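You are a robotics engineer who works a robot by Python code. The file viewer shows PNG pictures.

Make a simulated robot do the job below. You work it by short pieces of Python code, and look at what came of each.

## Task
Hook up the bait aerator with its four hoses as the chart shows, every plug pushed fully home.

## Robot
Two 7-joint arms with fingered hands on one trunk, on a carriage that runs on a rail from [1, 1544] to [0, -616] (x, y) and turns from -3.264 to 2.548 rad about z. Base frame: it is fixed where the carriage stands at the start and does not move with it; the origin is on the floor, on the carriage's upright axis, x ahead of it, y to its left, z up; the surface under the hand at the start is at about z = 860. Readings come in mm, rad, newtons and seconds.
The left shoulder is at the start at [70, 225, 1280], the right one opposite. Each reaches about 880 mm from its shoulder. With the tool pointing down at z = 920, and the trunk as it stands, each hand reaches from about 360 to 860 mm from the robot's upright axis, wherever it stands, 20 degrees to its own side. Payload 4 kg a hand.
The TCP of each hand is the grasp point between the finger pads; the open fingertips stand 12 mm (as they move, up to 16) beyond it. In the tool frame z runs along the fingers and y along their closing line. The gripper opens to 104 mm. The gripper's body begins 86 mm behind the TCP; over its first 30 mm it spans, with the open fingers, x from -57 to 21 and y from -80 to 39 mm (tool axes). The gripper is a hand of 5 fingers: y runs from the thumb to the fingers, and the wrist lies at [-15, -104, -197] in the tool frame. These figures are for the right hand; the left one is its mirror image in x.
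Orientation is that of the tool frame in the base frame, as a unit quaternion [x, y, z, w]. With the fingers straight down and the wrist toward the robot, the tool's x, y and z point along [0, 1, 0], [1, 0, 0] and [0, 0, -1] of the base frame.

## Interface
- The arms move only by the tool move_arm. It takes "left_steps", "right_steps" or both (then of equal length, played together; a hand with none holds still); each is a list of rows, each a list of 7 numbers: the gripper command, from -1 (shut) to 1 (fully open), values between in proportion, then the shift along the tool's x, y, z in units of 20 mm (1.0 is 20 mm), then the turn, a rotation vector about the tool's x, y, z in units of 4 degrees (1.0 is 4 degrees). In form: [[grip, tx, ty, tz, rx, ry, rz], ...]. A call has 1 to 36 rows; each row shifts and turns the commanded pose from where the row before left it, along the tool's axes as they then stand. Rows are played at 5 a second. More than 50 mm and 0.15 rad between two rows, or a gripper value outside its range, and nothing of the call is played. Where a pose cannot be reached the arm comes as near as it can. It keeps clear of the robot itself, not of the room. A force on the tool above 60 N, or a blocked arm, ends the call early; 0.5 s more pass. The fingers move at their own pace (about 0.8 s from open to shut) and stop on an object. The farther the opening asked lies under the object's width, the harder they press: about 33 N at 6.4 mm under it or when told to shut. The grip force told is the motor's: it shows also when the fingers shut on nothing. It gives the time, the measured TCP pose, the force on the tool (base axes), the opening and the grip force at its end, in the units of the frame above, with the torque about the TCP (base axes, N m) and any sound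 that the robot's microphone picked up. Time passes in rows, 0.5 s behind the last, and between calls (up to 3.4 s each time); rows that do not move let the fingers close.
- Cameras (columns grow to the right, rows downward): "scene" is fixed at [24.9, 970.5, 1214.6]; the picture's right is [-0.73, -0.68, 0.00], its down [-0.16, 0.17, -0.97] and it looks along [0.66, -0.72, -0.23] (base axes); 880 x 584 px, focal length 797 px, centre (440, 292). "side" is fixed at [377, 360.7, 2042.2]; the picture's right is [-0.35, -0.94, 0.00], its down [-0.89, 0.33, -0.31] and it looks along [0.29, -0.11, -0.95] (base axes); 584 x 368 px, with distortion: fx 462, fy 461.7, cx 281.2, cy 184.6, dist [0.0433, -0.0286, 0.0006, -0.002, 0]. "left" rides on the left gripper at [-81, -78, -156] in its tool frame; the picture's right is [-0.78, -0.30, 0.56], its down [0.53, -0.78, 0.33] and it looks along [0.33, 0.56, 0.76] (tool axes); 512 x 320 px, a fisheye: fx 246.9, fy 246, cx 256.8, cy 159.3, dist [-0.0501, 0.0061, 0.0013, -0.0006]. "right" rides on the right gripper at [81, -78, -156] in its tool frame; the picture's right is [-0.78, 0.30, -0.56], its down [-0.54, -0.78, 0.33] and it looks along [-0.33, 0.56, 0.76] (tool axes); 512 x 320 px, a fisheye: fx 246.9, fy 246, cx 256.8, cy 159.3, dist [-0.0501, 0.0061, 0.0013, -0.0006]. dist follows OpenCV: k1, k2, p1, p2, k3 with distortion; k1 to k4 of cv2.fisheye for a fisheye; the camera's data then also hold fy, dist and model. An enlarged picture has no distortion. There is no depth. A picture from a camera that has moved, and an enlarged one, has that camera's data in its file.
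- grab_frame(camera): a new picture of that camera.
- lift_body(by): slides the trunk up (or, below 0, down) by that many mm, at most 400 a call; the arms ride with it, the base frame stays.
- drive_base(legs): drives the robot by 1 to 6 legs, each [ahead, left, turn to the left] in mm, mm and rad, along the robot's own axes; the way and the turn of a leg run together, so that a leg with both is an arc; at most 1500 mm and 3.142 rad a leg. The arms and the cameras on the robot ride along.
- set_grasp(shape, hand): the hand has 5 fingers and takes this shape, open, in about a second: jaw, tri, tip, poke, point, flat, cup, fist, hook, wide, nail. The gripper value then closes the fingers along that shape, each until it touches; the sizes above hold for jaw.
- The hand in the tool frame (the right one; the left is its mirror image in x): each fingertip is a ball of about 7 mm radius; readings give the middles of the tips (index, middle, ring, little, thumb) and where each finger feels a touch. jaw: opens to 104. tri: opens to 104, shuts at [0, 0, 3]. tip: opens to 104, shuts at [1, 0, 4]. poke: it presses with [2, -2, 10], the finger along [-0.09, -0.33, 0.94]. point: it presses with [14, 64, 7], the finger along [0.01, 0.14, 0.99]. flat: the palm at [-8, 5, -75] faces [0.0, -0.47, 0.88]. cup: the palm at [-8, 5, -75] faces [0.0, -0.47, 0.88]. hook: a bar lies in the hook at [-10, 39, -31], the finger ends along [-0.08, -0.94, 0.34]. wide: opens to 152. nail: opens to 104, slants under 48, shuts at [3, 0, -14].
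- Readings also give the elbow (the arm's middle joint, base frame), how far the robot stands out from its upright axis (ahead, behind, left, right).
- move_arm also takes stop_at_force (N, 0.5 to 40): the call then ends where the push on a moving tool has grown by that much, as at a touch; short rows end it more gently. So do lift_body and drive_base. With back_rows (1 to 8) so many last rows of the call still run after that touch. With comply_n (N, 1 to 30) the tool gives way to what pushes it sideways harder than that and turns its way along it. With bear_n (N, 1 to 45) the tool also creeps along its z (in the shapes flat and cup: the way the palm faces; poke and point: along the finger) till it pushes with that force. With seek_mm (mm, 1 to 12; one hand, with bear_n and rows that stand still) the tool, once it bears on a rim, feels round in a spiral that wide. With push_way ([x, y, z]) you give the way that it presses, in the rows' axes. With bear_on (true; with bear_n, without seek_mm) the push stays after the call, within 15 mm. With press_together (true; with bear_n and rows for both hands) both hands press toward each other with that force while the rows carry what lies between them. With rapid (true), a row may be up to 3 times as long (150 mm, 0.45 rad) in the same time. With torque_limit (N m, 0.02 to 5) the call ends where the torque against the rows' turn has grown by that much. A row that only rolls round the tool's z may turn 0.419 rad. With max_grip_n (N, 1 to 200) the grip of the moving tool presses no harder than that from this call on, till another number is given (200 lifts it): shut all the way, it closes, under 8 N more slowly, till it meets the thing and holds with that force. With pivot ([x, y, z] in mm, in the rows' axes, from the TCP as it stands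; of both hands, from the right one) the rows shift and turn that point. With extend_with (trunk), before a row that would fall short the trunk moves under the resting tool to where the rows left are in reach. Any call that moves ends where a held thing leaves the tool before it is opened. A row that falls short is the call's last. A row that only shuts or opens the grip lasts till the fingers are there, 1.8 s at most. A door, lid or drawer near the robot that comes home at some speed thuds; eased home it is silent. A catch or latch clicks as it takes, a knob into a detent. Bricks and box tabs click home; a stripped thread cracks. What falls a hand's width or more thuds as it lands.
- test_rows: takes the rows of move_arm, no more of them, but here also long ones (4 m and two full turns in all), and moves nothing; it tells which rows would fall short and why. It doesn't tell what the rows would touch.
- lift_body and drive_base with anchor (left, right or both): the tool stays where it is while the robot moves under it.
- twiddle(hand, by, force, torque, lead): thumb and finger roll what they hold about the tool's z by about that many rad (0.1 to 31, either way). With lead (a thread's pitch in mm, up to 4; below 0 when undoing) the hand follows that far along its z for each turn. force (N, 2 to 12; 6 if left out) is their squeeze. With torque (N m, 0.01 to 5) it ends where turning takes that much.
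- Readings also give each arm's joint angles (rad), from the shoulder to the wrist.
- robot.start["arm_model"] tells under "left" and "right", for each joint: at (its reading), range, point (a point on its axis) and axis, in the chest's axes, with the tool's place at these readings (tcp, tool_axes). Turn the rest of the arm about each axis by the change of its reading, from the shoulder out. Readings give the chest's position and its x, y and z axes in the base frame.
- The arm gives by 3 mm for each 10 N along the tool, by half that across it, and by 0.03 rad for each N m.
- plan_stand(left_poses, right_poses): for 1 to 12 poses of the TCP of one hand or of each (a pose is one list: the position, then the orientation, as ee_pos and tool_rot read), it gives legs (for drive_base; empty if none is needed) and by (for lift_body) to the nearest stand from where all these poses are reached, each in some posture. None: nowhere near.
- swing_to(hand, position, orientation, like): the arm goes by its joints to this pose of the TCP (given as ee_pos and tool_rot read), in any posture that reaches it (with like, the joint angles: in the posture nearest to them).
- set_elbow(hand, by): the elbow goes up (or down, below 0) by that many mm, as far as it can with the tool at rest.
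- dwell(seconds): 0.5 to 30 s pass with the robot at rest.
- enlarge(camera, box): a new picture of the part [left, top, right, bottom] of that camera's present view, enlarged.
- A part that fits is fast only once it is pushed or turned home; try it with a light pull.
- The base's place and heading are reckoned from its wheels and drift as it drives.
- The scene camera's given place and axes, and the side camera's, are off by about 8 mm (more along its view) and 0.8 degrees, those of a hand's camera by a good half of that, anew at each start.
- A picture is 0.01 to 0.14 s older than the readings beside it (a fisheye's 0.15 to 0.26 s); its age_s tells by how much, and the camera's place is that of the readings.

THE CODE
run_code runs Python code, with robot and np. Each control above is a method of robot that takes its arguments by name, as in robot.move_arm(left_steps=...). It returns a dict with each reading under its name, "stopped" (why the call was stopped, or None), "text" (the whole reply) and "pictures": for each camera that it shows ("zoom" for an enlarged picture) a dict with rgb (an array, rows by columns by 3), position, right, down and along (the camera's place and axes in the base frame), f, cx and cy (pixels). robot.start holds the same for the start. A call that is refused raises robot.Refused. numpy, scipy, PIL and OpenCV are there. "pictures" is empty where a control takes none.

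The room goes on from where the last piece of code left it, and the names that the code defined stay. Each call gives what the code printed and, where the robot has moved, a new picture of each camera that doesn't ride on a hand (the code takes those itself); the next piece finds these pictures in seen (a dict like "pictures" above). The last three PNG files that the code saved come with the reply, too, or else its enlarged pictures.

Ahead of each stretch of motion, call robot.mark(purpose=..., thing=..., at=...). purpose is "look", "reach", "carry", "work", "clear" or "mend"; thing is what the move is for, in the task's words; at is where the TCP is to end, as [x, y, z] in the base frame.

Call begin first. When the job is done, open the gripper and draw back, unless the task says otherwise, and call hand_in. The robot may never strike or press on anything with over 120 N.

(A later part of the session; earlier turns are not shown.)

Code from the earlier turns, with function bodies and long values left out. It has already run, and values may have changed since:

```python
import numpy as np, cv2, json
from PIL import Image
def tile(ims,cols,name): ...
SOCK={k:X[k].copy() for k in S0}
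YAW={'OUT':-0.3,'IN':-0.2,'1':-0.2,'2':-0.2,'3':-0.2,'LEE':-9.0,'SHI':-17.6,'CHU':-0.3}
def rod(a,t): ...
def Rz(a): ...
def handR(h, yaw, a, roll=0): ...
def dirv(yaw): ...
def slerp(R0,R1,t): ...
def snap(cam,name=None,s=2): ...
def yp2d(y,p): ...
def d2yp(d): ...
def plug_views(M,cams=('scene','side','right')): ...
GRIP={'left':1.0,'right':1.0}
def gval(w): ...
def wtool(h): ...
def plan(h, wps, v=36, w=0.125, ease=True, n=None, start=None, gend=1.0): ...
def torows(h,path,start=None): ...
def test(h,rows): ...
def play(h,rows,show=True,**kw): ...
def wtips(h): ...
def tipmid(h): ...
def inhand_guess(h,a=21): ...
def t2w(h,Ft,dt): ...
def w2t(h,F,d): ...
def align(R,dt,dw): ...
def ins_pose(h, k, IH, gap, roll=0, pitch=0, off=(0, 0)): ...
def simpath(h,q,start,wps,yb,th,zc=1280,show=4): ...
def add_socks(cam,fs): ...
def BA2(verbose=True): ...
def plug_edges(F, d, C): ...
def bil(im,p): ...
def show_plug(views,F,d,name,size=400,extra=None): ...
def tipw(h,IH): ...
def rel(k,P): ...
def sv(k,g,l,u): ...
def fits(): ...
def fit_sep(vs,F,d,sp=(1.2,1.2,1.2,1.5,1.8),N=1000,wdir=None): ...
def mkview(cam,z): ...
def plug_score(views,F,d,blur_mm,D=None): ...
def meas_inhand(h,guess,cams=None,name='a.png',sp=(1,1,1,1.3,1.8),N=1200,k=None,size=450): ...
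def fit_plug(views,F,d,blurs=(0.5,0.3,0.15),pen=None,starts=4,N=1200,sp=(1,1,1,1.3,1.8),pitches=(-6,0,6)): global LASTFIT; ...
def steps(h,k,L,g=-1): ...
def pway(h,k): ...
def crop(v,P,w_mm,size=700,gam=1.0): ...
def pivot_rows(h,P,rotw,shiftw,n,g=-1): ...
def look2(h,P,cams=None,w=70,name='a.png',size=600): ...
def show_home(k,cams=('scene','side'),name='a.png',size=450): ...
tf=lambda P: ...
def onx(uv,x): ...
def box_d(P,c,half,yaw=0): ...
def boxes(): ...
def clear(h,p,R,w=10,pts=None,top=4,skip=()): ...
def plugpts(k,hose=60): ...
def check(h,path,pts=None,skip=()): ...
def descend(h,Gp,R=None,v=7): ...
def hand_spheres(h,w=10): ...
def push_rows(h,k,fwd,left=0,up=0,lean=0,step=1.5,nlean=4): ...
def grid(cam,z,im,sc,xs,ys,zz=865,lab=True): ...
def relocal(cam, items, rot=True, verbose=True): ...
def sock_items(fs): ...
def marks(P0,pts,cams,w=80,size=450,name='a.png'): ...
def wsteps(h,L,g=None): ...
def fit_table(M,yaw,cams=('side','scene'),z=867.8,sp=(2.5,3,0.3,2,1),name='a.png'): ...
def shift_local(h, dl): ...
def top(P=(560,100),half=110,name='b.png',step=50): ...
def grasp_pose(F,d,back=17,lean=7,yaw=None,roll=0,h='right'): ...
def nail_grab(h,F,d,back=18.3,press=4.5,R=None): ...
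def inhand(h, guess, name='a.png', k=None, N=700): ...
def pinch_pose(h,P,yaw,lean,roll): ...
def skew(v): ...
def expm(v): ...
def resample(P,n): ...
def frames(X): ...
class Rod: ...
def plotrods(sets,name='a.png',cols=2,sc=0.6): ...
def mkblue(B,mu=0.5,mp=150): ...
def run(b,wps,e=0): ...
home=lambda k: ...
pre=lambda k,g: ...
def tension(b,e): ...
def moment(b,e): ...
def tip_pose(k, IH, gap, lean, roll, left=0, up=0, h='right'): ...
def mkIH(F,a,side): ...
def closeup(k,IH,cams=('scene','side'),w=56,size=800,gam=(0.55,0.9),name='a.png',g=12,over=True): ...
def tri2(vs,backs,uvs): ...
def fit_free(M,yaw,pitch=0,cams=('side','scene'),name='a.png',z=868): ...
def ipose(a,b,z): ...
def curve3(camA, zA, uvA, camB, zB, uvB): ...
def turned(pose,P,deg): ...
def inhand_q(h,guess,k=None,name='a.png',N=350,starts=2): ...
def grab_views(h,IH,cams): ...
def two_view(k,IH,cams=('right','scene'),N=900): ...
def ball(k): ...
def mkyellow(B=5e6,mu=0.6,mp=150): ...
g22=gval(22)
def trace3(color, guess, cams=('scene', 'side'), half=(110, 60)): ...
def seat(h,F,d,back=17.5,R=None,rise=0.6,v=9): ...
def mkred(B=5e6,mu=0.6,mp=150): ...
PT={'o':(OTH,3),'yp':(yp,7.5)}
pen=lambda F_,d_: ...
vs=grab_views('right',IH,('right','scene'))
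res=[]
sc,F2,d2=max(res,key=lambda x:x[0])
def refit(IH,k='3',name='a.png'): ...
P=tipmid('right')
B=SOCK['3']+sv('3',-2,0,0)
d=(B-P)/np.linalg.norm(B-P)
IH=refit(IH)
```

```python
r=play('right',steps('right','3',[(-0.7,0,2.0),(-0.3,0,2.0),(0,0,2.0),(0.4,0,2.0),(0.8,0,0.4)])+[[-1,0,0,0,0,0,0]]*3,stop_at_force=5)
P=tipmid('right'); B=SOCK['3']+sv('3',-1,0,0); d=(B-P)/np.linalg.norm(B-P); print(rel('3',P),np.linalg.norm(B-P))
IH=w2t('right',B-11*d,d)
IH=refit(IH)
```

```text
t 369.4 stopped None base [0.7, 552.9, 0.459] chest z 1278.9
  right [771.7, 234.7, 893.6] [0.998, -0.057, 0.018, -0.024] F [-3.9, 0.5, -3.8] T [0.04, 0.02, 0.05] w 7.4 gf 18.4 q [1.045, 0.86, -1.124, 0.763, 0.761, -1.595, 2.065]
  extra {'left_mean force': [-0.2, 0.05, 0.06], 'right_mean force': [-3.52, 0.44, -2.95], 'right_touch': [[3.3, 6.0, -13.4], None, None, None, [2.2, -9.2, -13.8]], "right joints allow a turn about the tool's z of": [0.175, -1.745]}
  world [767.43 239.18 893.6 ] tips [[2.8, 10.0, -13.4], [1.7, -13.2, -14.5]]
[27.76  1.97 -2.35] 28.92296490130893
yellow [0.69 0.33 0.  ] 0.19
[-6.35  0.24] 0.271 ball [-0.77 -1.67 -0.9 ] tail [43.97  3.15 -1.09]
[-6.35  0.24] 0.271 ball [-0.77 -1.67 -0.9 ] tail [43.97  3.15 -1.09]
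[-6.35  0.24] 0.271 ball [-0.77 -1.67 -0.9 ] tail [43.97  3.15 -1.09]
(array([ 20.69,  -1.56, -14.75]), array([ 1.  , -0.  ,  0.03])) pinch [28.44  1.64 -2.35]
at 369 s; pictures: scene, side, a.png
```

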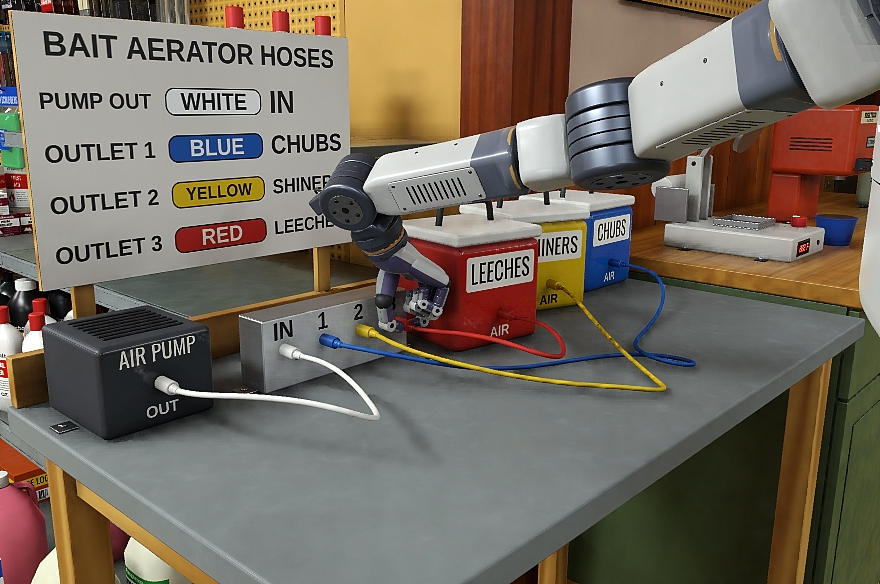

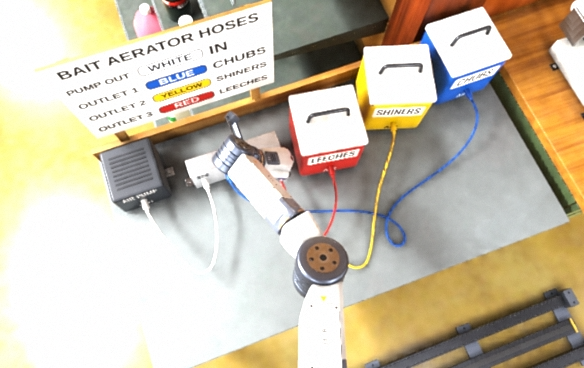

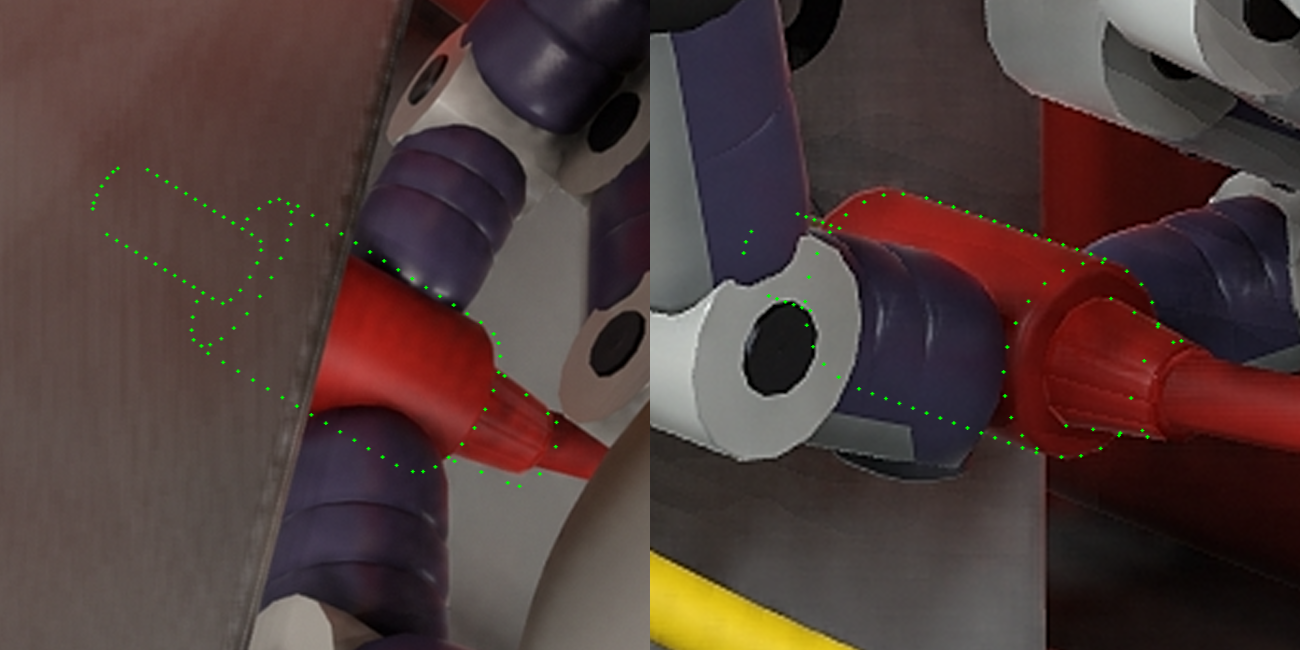

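```python
vs=grab_views('right',IH,('right','scene')); res=[]
for yw,pt,g in [(-1,3,-1),(-2,1,0),(0,4,-0.5),(-2.5,3,-1.5)]:
    d=yp2d(yw,pt); F=SOCK['3']+sv('3',g,0,0)-11*d
    F2,d2,sc=fit_plug(vs,F,d,(0.5,0.3,0.15),N=1600,sp=(0.8,0.8,0.6,1.3,1.5),starts=3); res.append((sc,F2,d2))
    print(d2yp(d2),round(sc,3),'ball',rel('3',F2+11*d2),'tail',rel('3',F2-34*d2))
    for i in (0,1):
        pn=lambda F_,d_:0.03*(rel('3',F_+11*d_)[1]**2+rel('3',F_+11*d_)[2]**2)+(0.03*(rel('3',F_-34*d_)[2]+1.5)**2 if i==0 else 0)
        F3,d3,sc=fit_plug(vs[i:i+1],F,d,(0.5,0.3,0.15),N=1200,sp=(0.8,0.8,0.6,1.3,1.5),starts=2,pen=pn)
        print('    ',i,d2yp(d3),round(sc,3),'ball',rel('3',F3+11*d3),'tail',rel('3',F3-34*d3))
sc,F2,d2=max(res,key=lambda x:x[0]); show_plug(vs,F2,d2,'a.png',650); IH=w2t('right',F2,d2); print(IH)
```

```text
[-1.87  1.41] 0.277 ball [-1.49  0.76 -0.35] tail [43.48  2.06 -1.46]
     0 [-2.79  1.87] 0.171 ball [-1.71  0.33 -0.18] tail [43.22  2.36 -1.65]
     1 [-4.82  0.86] 0.41 ball [ 0.19  0.06 -0.11] tail [45.04  3.69 -0.79]
[-5.64  0.31] 0.271 ball [-1.02 -1.59 -0.93] tail [43.78  2.68 -1.18]
     0 [-2.71  1.87] 0.171 ball [-1.72  0.4  -0.09] tail [43.22  2.36 -1.56]
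     1 [-8.02 -0.55] 0.424 ball [ 2.04  0.08 -0.19] tail [46.62  6.2   0.24]
[-1.77  1.34] 0.277 ball [-1.45  0.82 -0.39] tail [43.52  2.06 -1.44]
     0 [-2.71  2.02] 0.171 ball [-1.75  0.42 -0.05] tail [43.18  2.39 -1.64]
     1 [-6.64  0.01] 0.415 ball [ 1.16  0.13 -0.14] tail [45.87  5.18 -0.15]
[-1.53  1.71] 0.275 ball [-1.32  0.88 -0.31] tail [43.65  1.93 -1.65]
     0 [-2.74  1.9 ] 0.171 ball [-1.73  0.39 -0.13] tail [43.2   2.39 -1.63]
     1 [-4.88  0.83] 0.41 ball [ 0.21  0.09 -0.12] tail [45.05  3.76 -0.77]
(array([ 21.19,  -3.21, -14.98]), array([ 1.  , -0.08,  0.01]))
at 369 s; pictures: a.png
```

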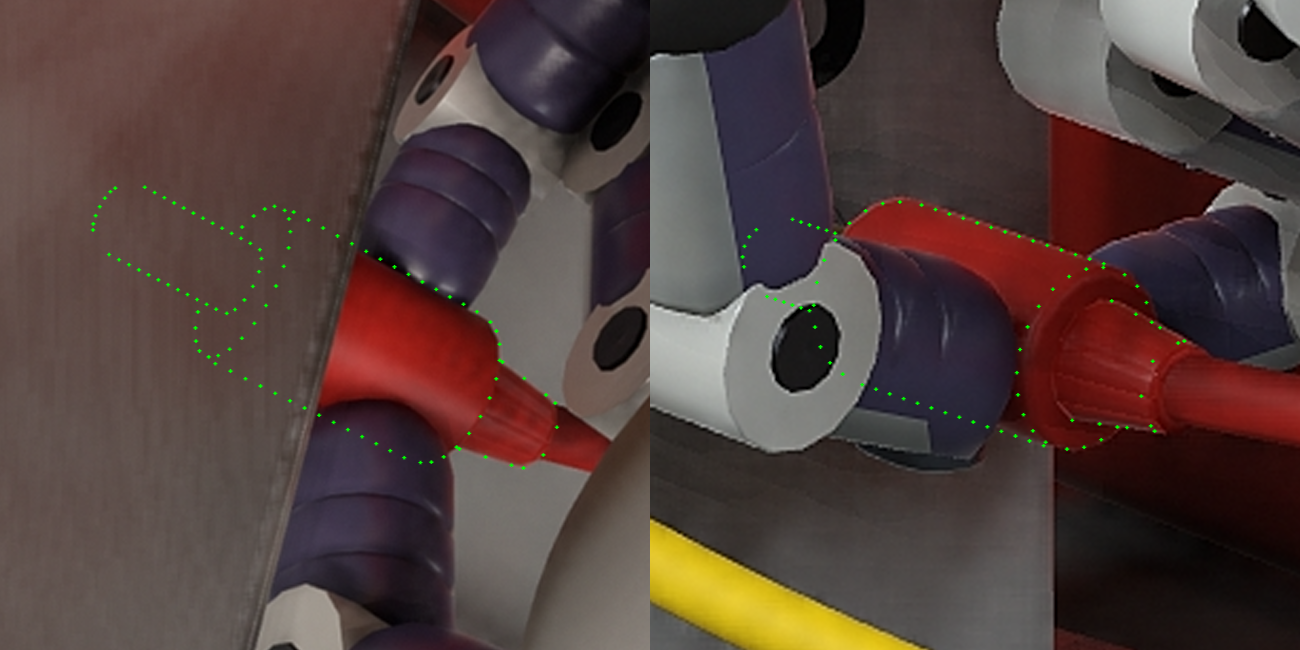

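```python
def push2(k,fwd,left,up,lean,yaw,step=1.4,nl=5,h='right'):
    n=int(np.ceil(abs(fwd)/step)); p,R=wtool(h); P=tipmid(h); lat=np.cross([0,0,1.],dirv(YAW[k])); path=[]
    for i in range(1,n+1):
        t=min(1,i/nl); Q=Rz(np.radians(yaw)*t)@rod(lat,-np.radians(lean)*t); path.append((P+Q@(p-P)+sv(k,-fwd*i/n,left*i/n,up*t),Q@R,-1))
    return path
path=push2('3',12.6,1.4,0.5,3,4.5)
a,b,_=path[-1]
print(clear('right',a-[1.5,0,0],b,9,PT,4))
rows=torows('right',path)+[[-1,0,0,0,0,0,0]]*2
t=test('right',rows); print(t)
if t.startswith('every') and clear('right',a-[1.5,0,0],b,9,PT,1)[0][0]>0:
    r=play('right',rows,stop_at_force=12,max_grip_n=27)
    print([l for l in r['text'].split('\n') if 'sound' in l.lower() or 'heard' in l.lower() or 'click' in l.lower() or 'snap' in l.lower()])
    show_home('3',cams=('scene','right'),size=650)
```

```text
[(3.1, 'manifold', 6), (4.5, 'yp', 5), (9.0, 'o', 5), (13.5, 'LEE', 2)]
every row is in reach
right fingertips at the last pose, as now bent (base frame): [[787.0, 225.0, 910.0], [772.0, 235.0, 954.0], [755.0, 237.0, 960.0], [743.0, 239.0, 963.0], [787.0, 248.0, 912.0]]
t 371.8 stopped None base [0.7, 552.9, 0.459] chest z 1279.7
  right [781.2, 234.5, 894.3] [0.999, -0.022, 0.043, -0.025] F [-10.4, -0.8, -3.3] T [0.01, -0.04, -0.04] w 6.9 gf 26.9 q [1.033, 0.88, -1.124, 0.796, 0.738, -1.531, 2.046]
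  extra {'left_mean force': [-0.11, -0.11, -0.16], 'right_mean force': [-9.65, -1.08, -3.57], 'right_touch': [[4.1, 7.2, -13.4], None, None, None, [2.2, -7.7, -14.9]], "right joints allow a turn about the tool's z of": [0.349, -1.571], 'heard': 'snap'}
  world [776.25 238.66 894.3 ] tips [[3.7, 9.6, -12.6], [1.7, -13.2, -14.5]]
['heard: snap']
at 372 s; pictures: scene, side, a.png
```

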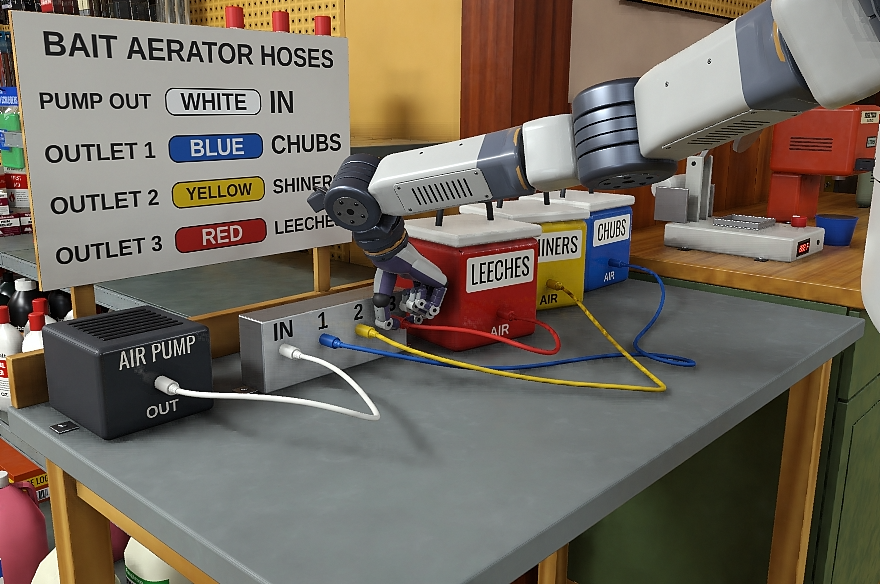

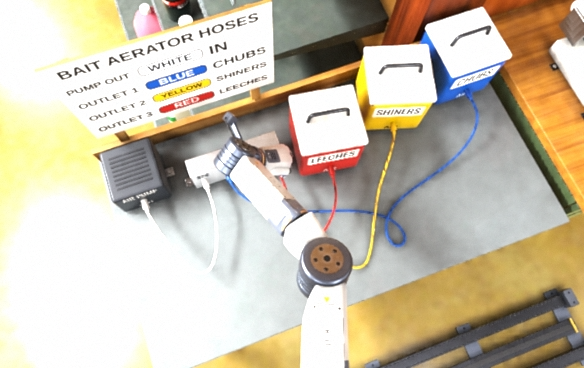

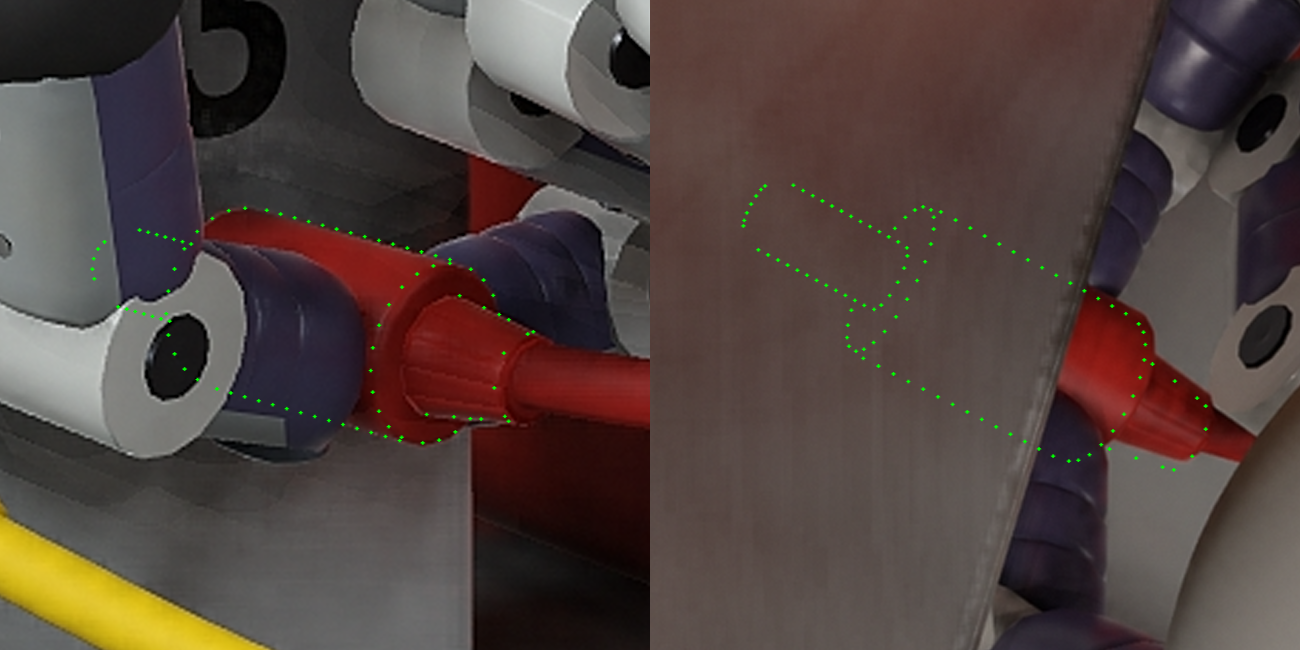

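```python
robot.mark(purpose='work',thing='light pull on the red plug in outlet 3',at=[float(x) for x in wtool('right')[0]+sv('3',6.5,-1,-0.6)])
r=play('right',steps('right','3',[(-2.0,-0.4,-0.3),(-2.0,-0.4,-0.3),(-1.6,-0.2,0),(-1.2,0,0)])+[[-1,0,0,0,0,0,0]]*3)
show_home('3',cams=('scene','right'),size=650)
```

```text
t 373.3 stopped None base [0.7, 552.9, 0.459] chest z 1280.0
  right [780.9, 235.3, 895.8] [0.999, -0.02, 0.041, -0.025] F [2.8, -0.2, -1.6] T [0.01, 0.12, 0.02] w 6.9 gf 27.2 q [1.021, 0.897, -1.117, 0.836, 0.742, -1.539, 2.058]
  extra {'left_mean force': [-0.03, -0.09, -0.01], 'right_mean force': [3.2, -0.8, -2.17], 'right_touch': [[4.1, 6.7, -13.8], None, None, None, [4.2, -8.2, -15.4]], "right joints allow a turn about the tool's z of": [0.349, -1.571]}
  world [775.95 239.46 895.8 ] tips [[3.7, 9.6, -12.6], [3.7, -13.5, -14.6]]
at 373 s; pictures: scene, side, a.png
```

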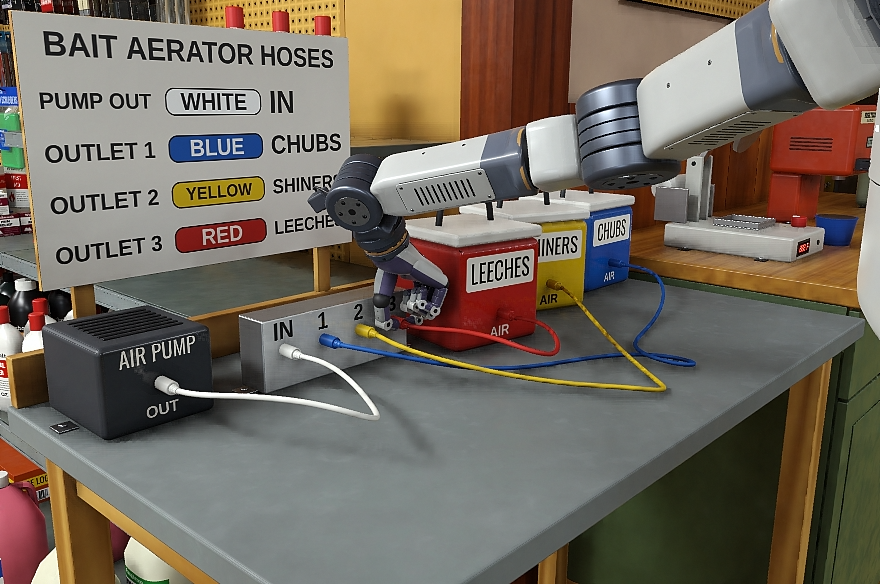

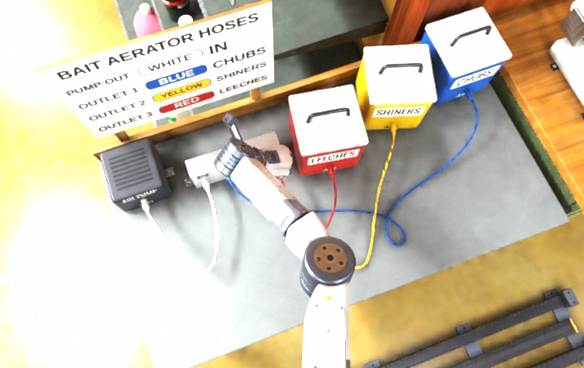

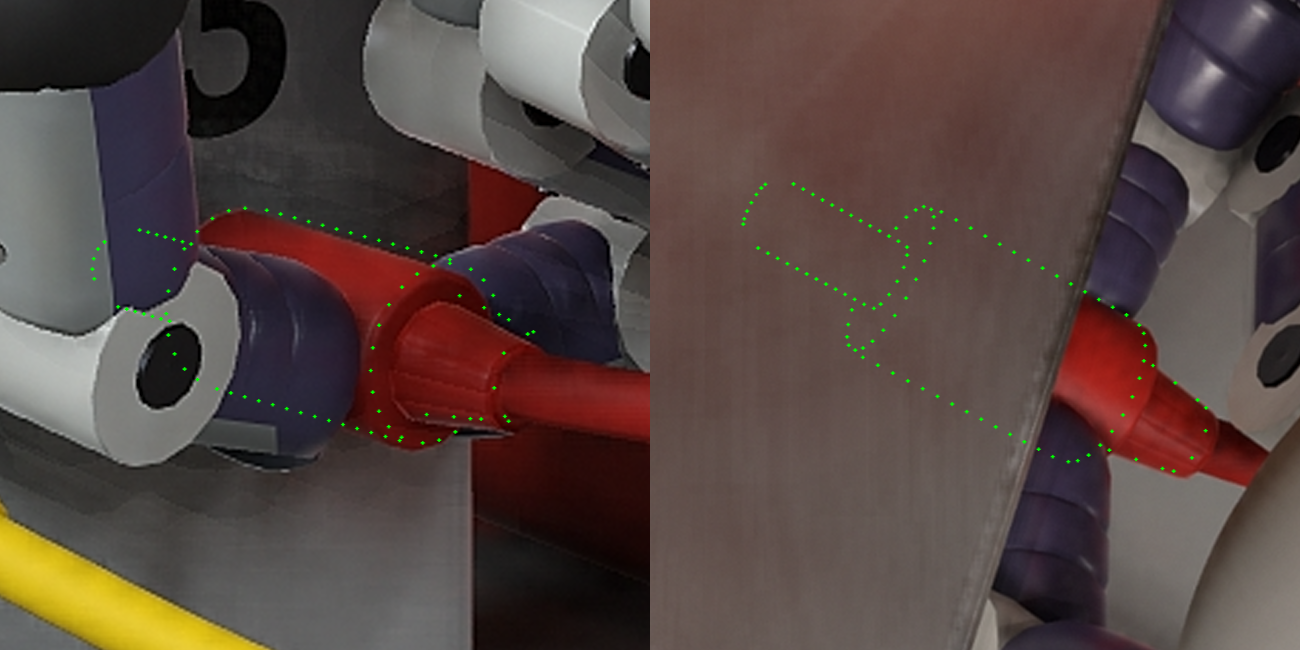

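```python
p,R0=wtool('right'); n=dirv(YAW['3'])
Rend=handR('right',15,12,0)
wps=[(p+[0,0,30]-12*n,R0,g22),(np.array([700,255,955.]),R0,g22),(np.array([640,265,985.]),slerp(R0,Rend,0.4),0.2),(np.array([560,270,1030.]),Rend,1.0)]
GRIP['right']=g22
path=plan('right',wps,v=32,w=0.125)
cl=[clear('right',a,b,max(22,(g+1)*52),PT,1)[0] for a,b,g in path]; print(clear('right',p,R0,22,PT,3),cl)
rows=[[g22,0,0,0,0,0,0]]*3+torows('right',path)+[[1,0,0,0,0,0,0]]
t=test('right',rows); print(t)
if t.startswith('every') and min(c[0] for c in cl)>3:
    robot.mark(purpose='clear',thing='red plug in outlet 3',at=[560,270,1030])
    r=play('right',rows)
else: GRIP['right']=-1
```

```text
[(0.3, 'yp', 5), (4.9, 'o', 5), (5.3, 'manifold', 6)] [(8.0, 'LEE', 2), (6.6, 'LEE', 2), (11.2, 'LEE', 2), (31.6, 'LEElid', 2), (52.0, 'LEElid', 2), (75.0, 'LEElid', 2), (96.9, 'LEElid', 1), (118.0, 'LEElid', 1), (134.2, 'LEElid', 1), (141.8, 'LEElid', 1)]
every row is in reach
right fingertips at the last pose, as now bent (base frame): [[566.0, 255.0, 1042.0], [541.0, 260.0, 1084.0], [524.0, 258.0, 1088.0], [511.0, 256.0, 1089.0], [559.0, 277.0, 1044.0]]
t 377.3 stopped None base [0.7, 552.9, 0.459] chest z 1279.7
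  right [562.8, 264.4, 1028.1] [0.986, 0.13, 0.108, -0.013] F [0.6, -0.1, 0.6] T [0.0, 0.03, -0.01] w 91.7 gf 0.1 q [0.782, 1.616, -1.023, 2.239, 0.876, -1.738, 2.494]
  extra {"right joints allow a turn about the tool's z of": [0.698, -6.283]}
  world [ 557.85  268.61 1028.1 ] tips [[0.3, 57.7, 2.1], [0.4, -59.2, 1.9]]
at 377 s; pictures: scene, side
```

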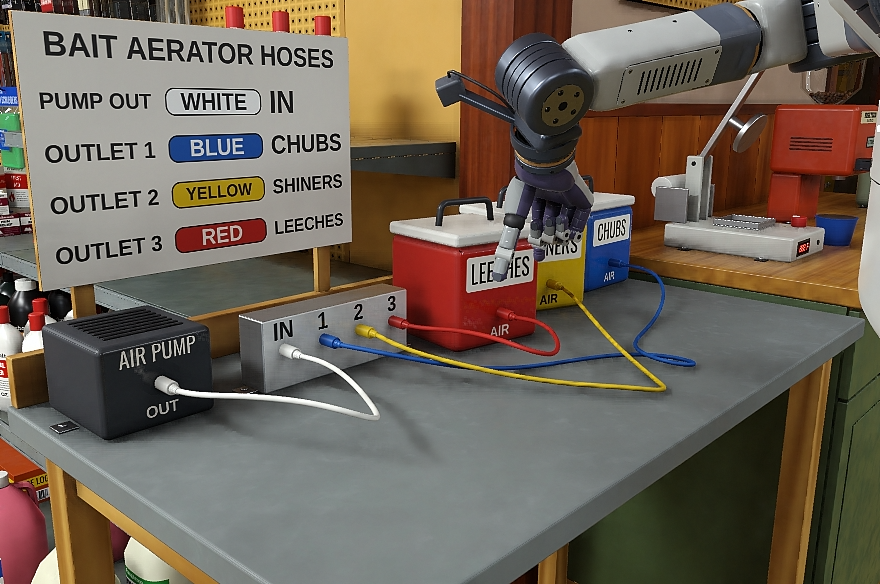

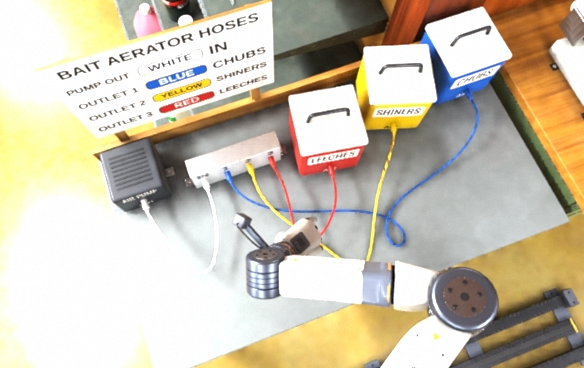

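```python
keys=['OUT','IN','1','2','3','LEE','SHI','CHU']
out={c:[] for c in ('scene','side')}
for k in keys:
    show_home(k,cams=('scene','side'),name='t.png',size=380)
    im=np.array(Image.open('t.png').convert('RGB')); 
    for j,c in enumerate(('scene','side')):
        q=np.ascontiguousarray(im[:,380*j:380*(j+1)]); cv2.putText(q,k,(5,22),0,0.8,(255,0,255),2); out[c].append(q)
import os; os.remove('t.png')
tile(out['scene'],4,'a.png'); tile(out['side'],4,'b.png')
snap('right','c',2)
```

```text
at 384 s; pictures: a.png, b.png, c.png
```

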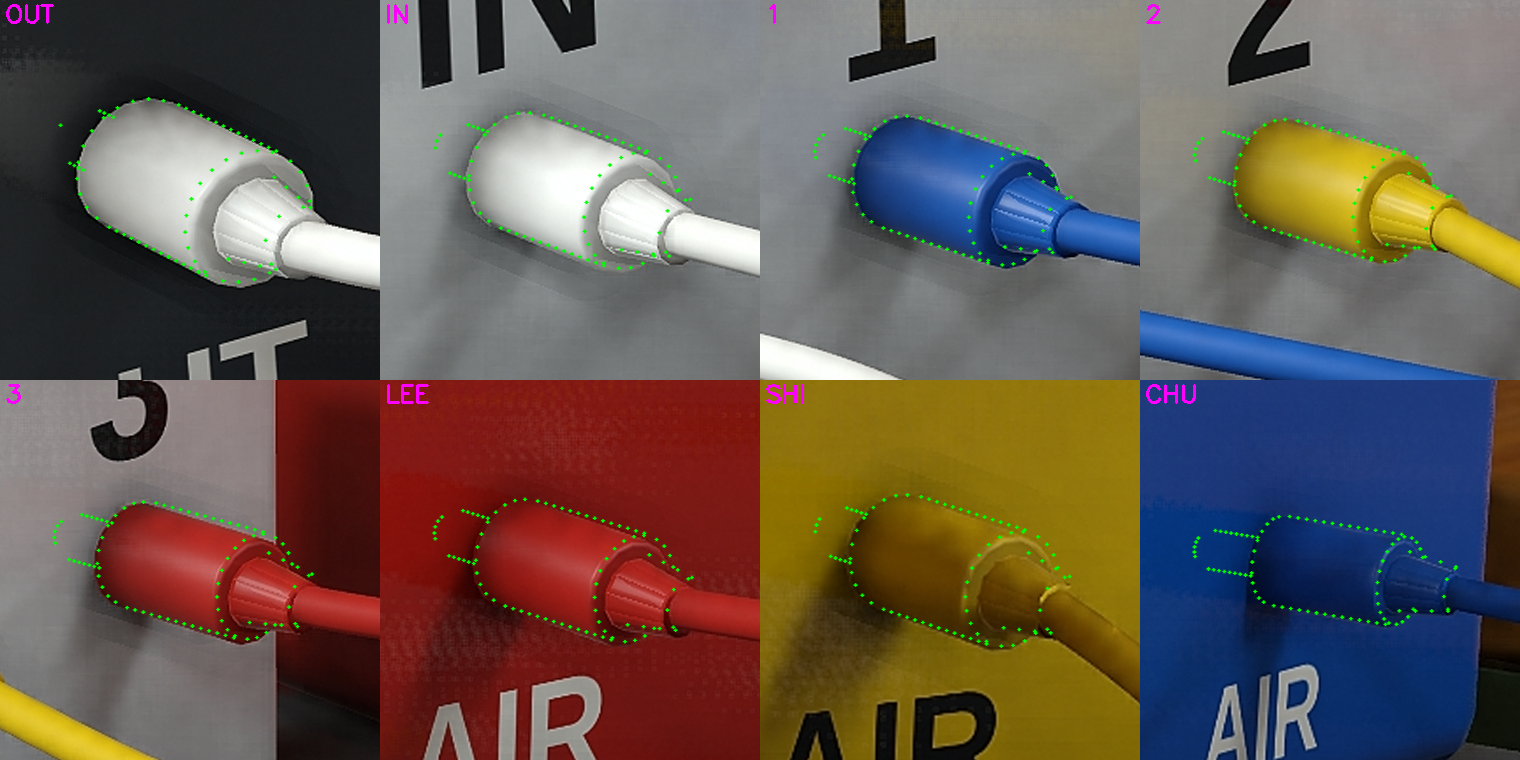

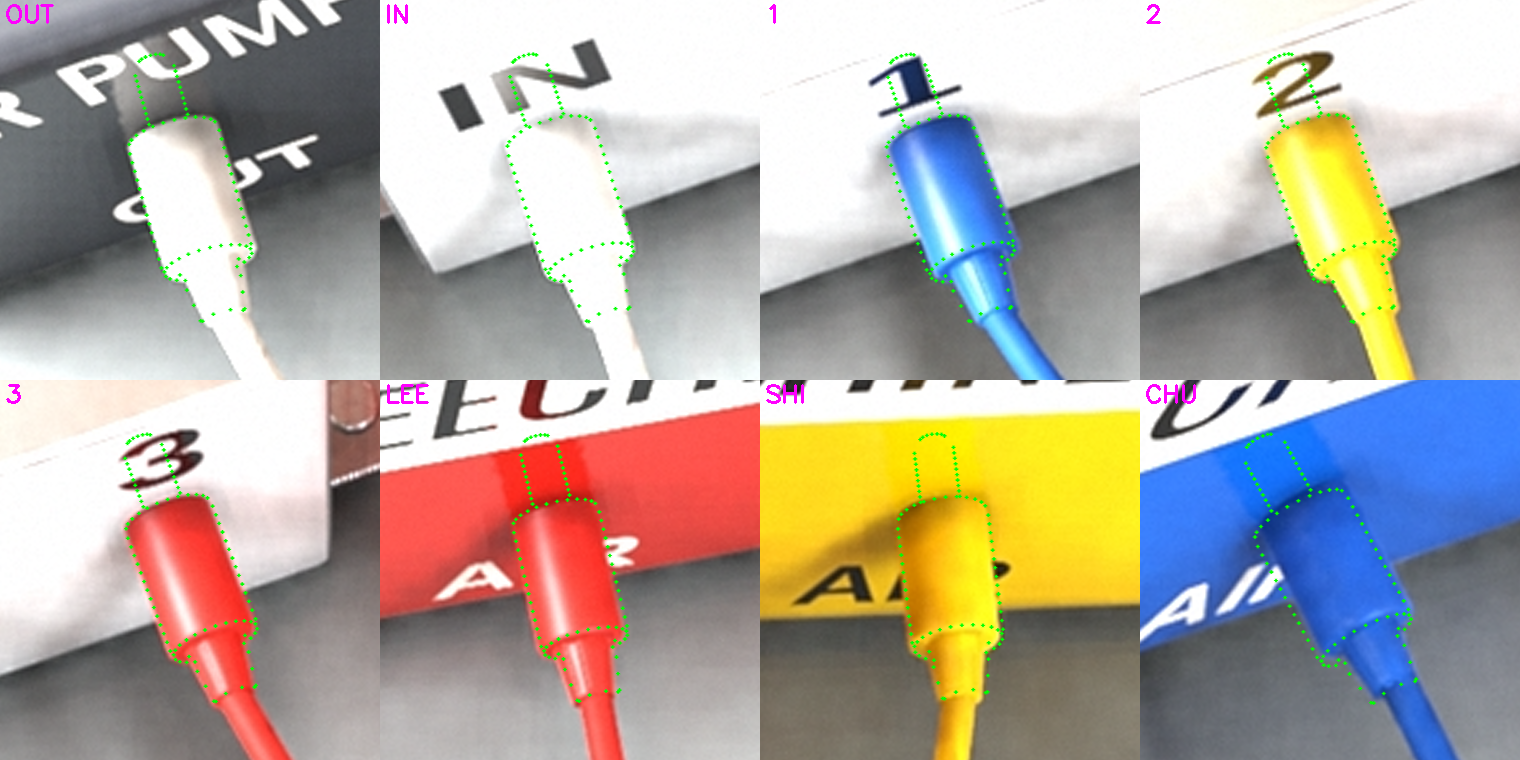

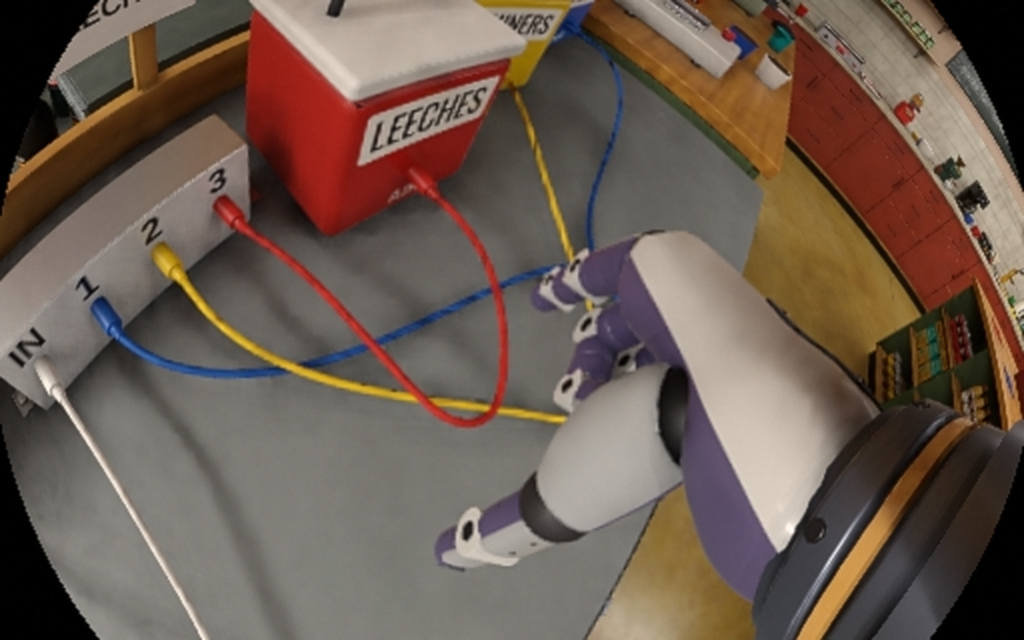

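Request:
hand_in()

```text
Handed in.
```

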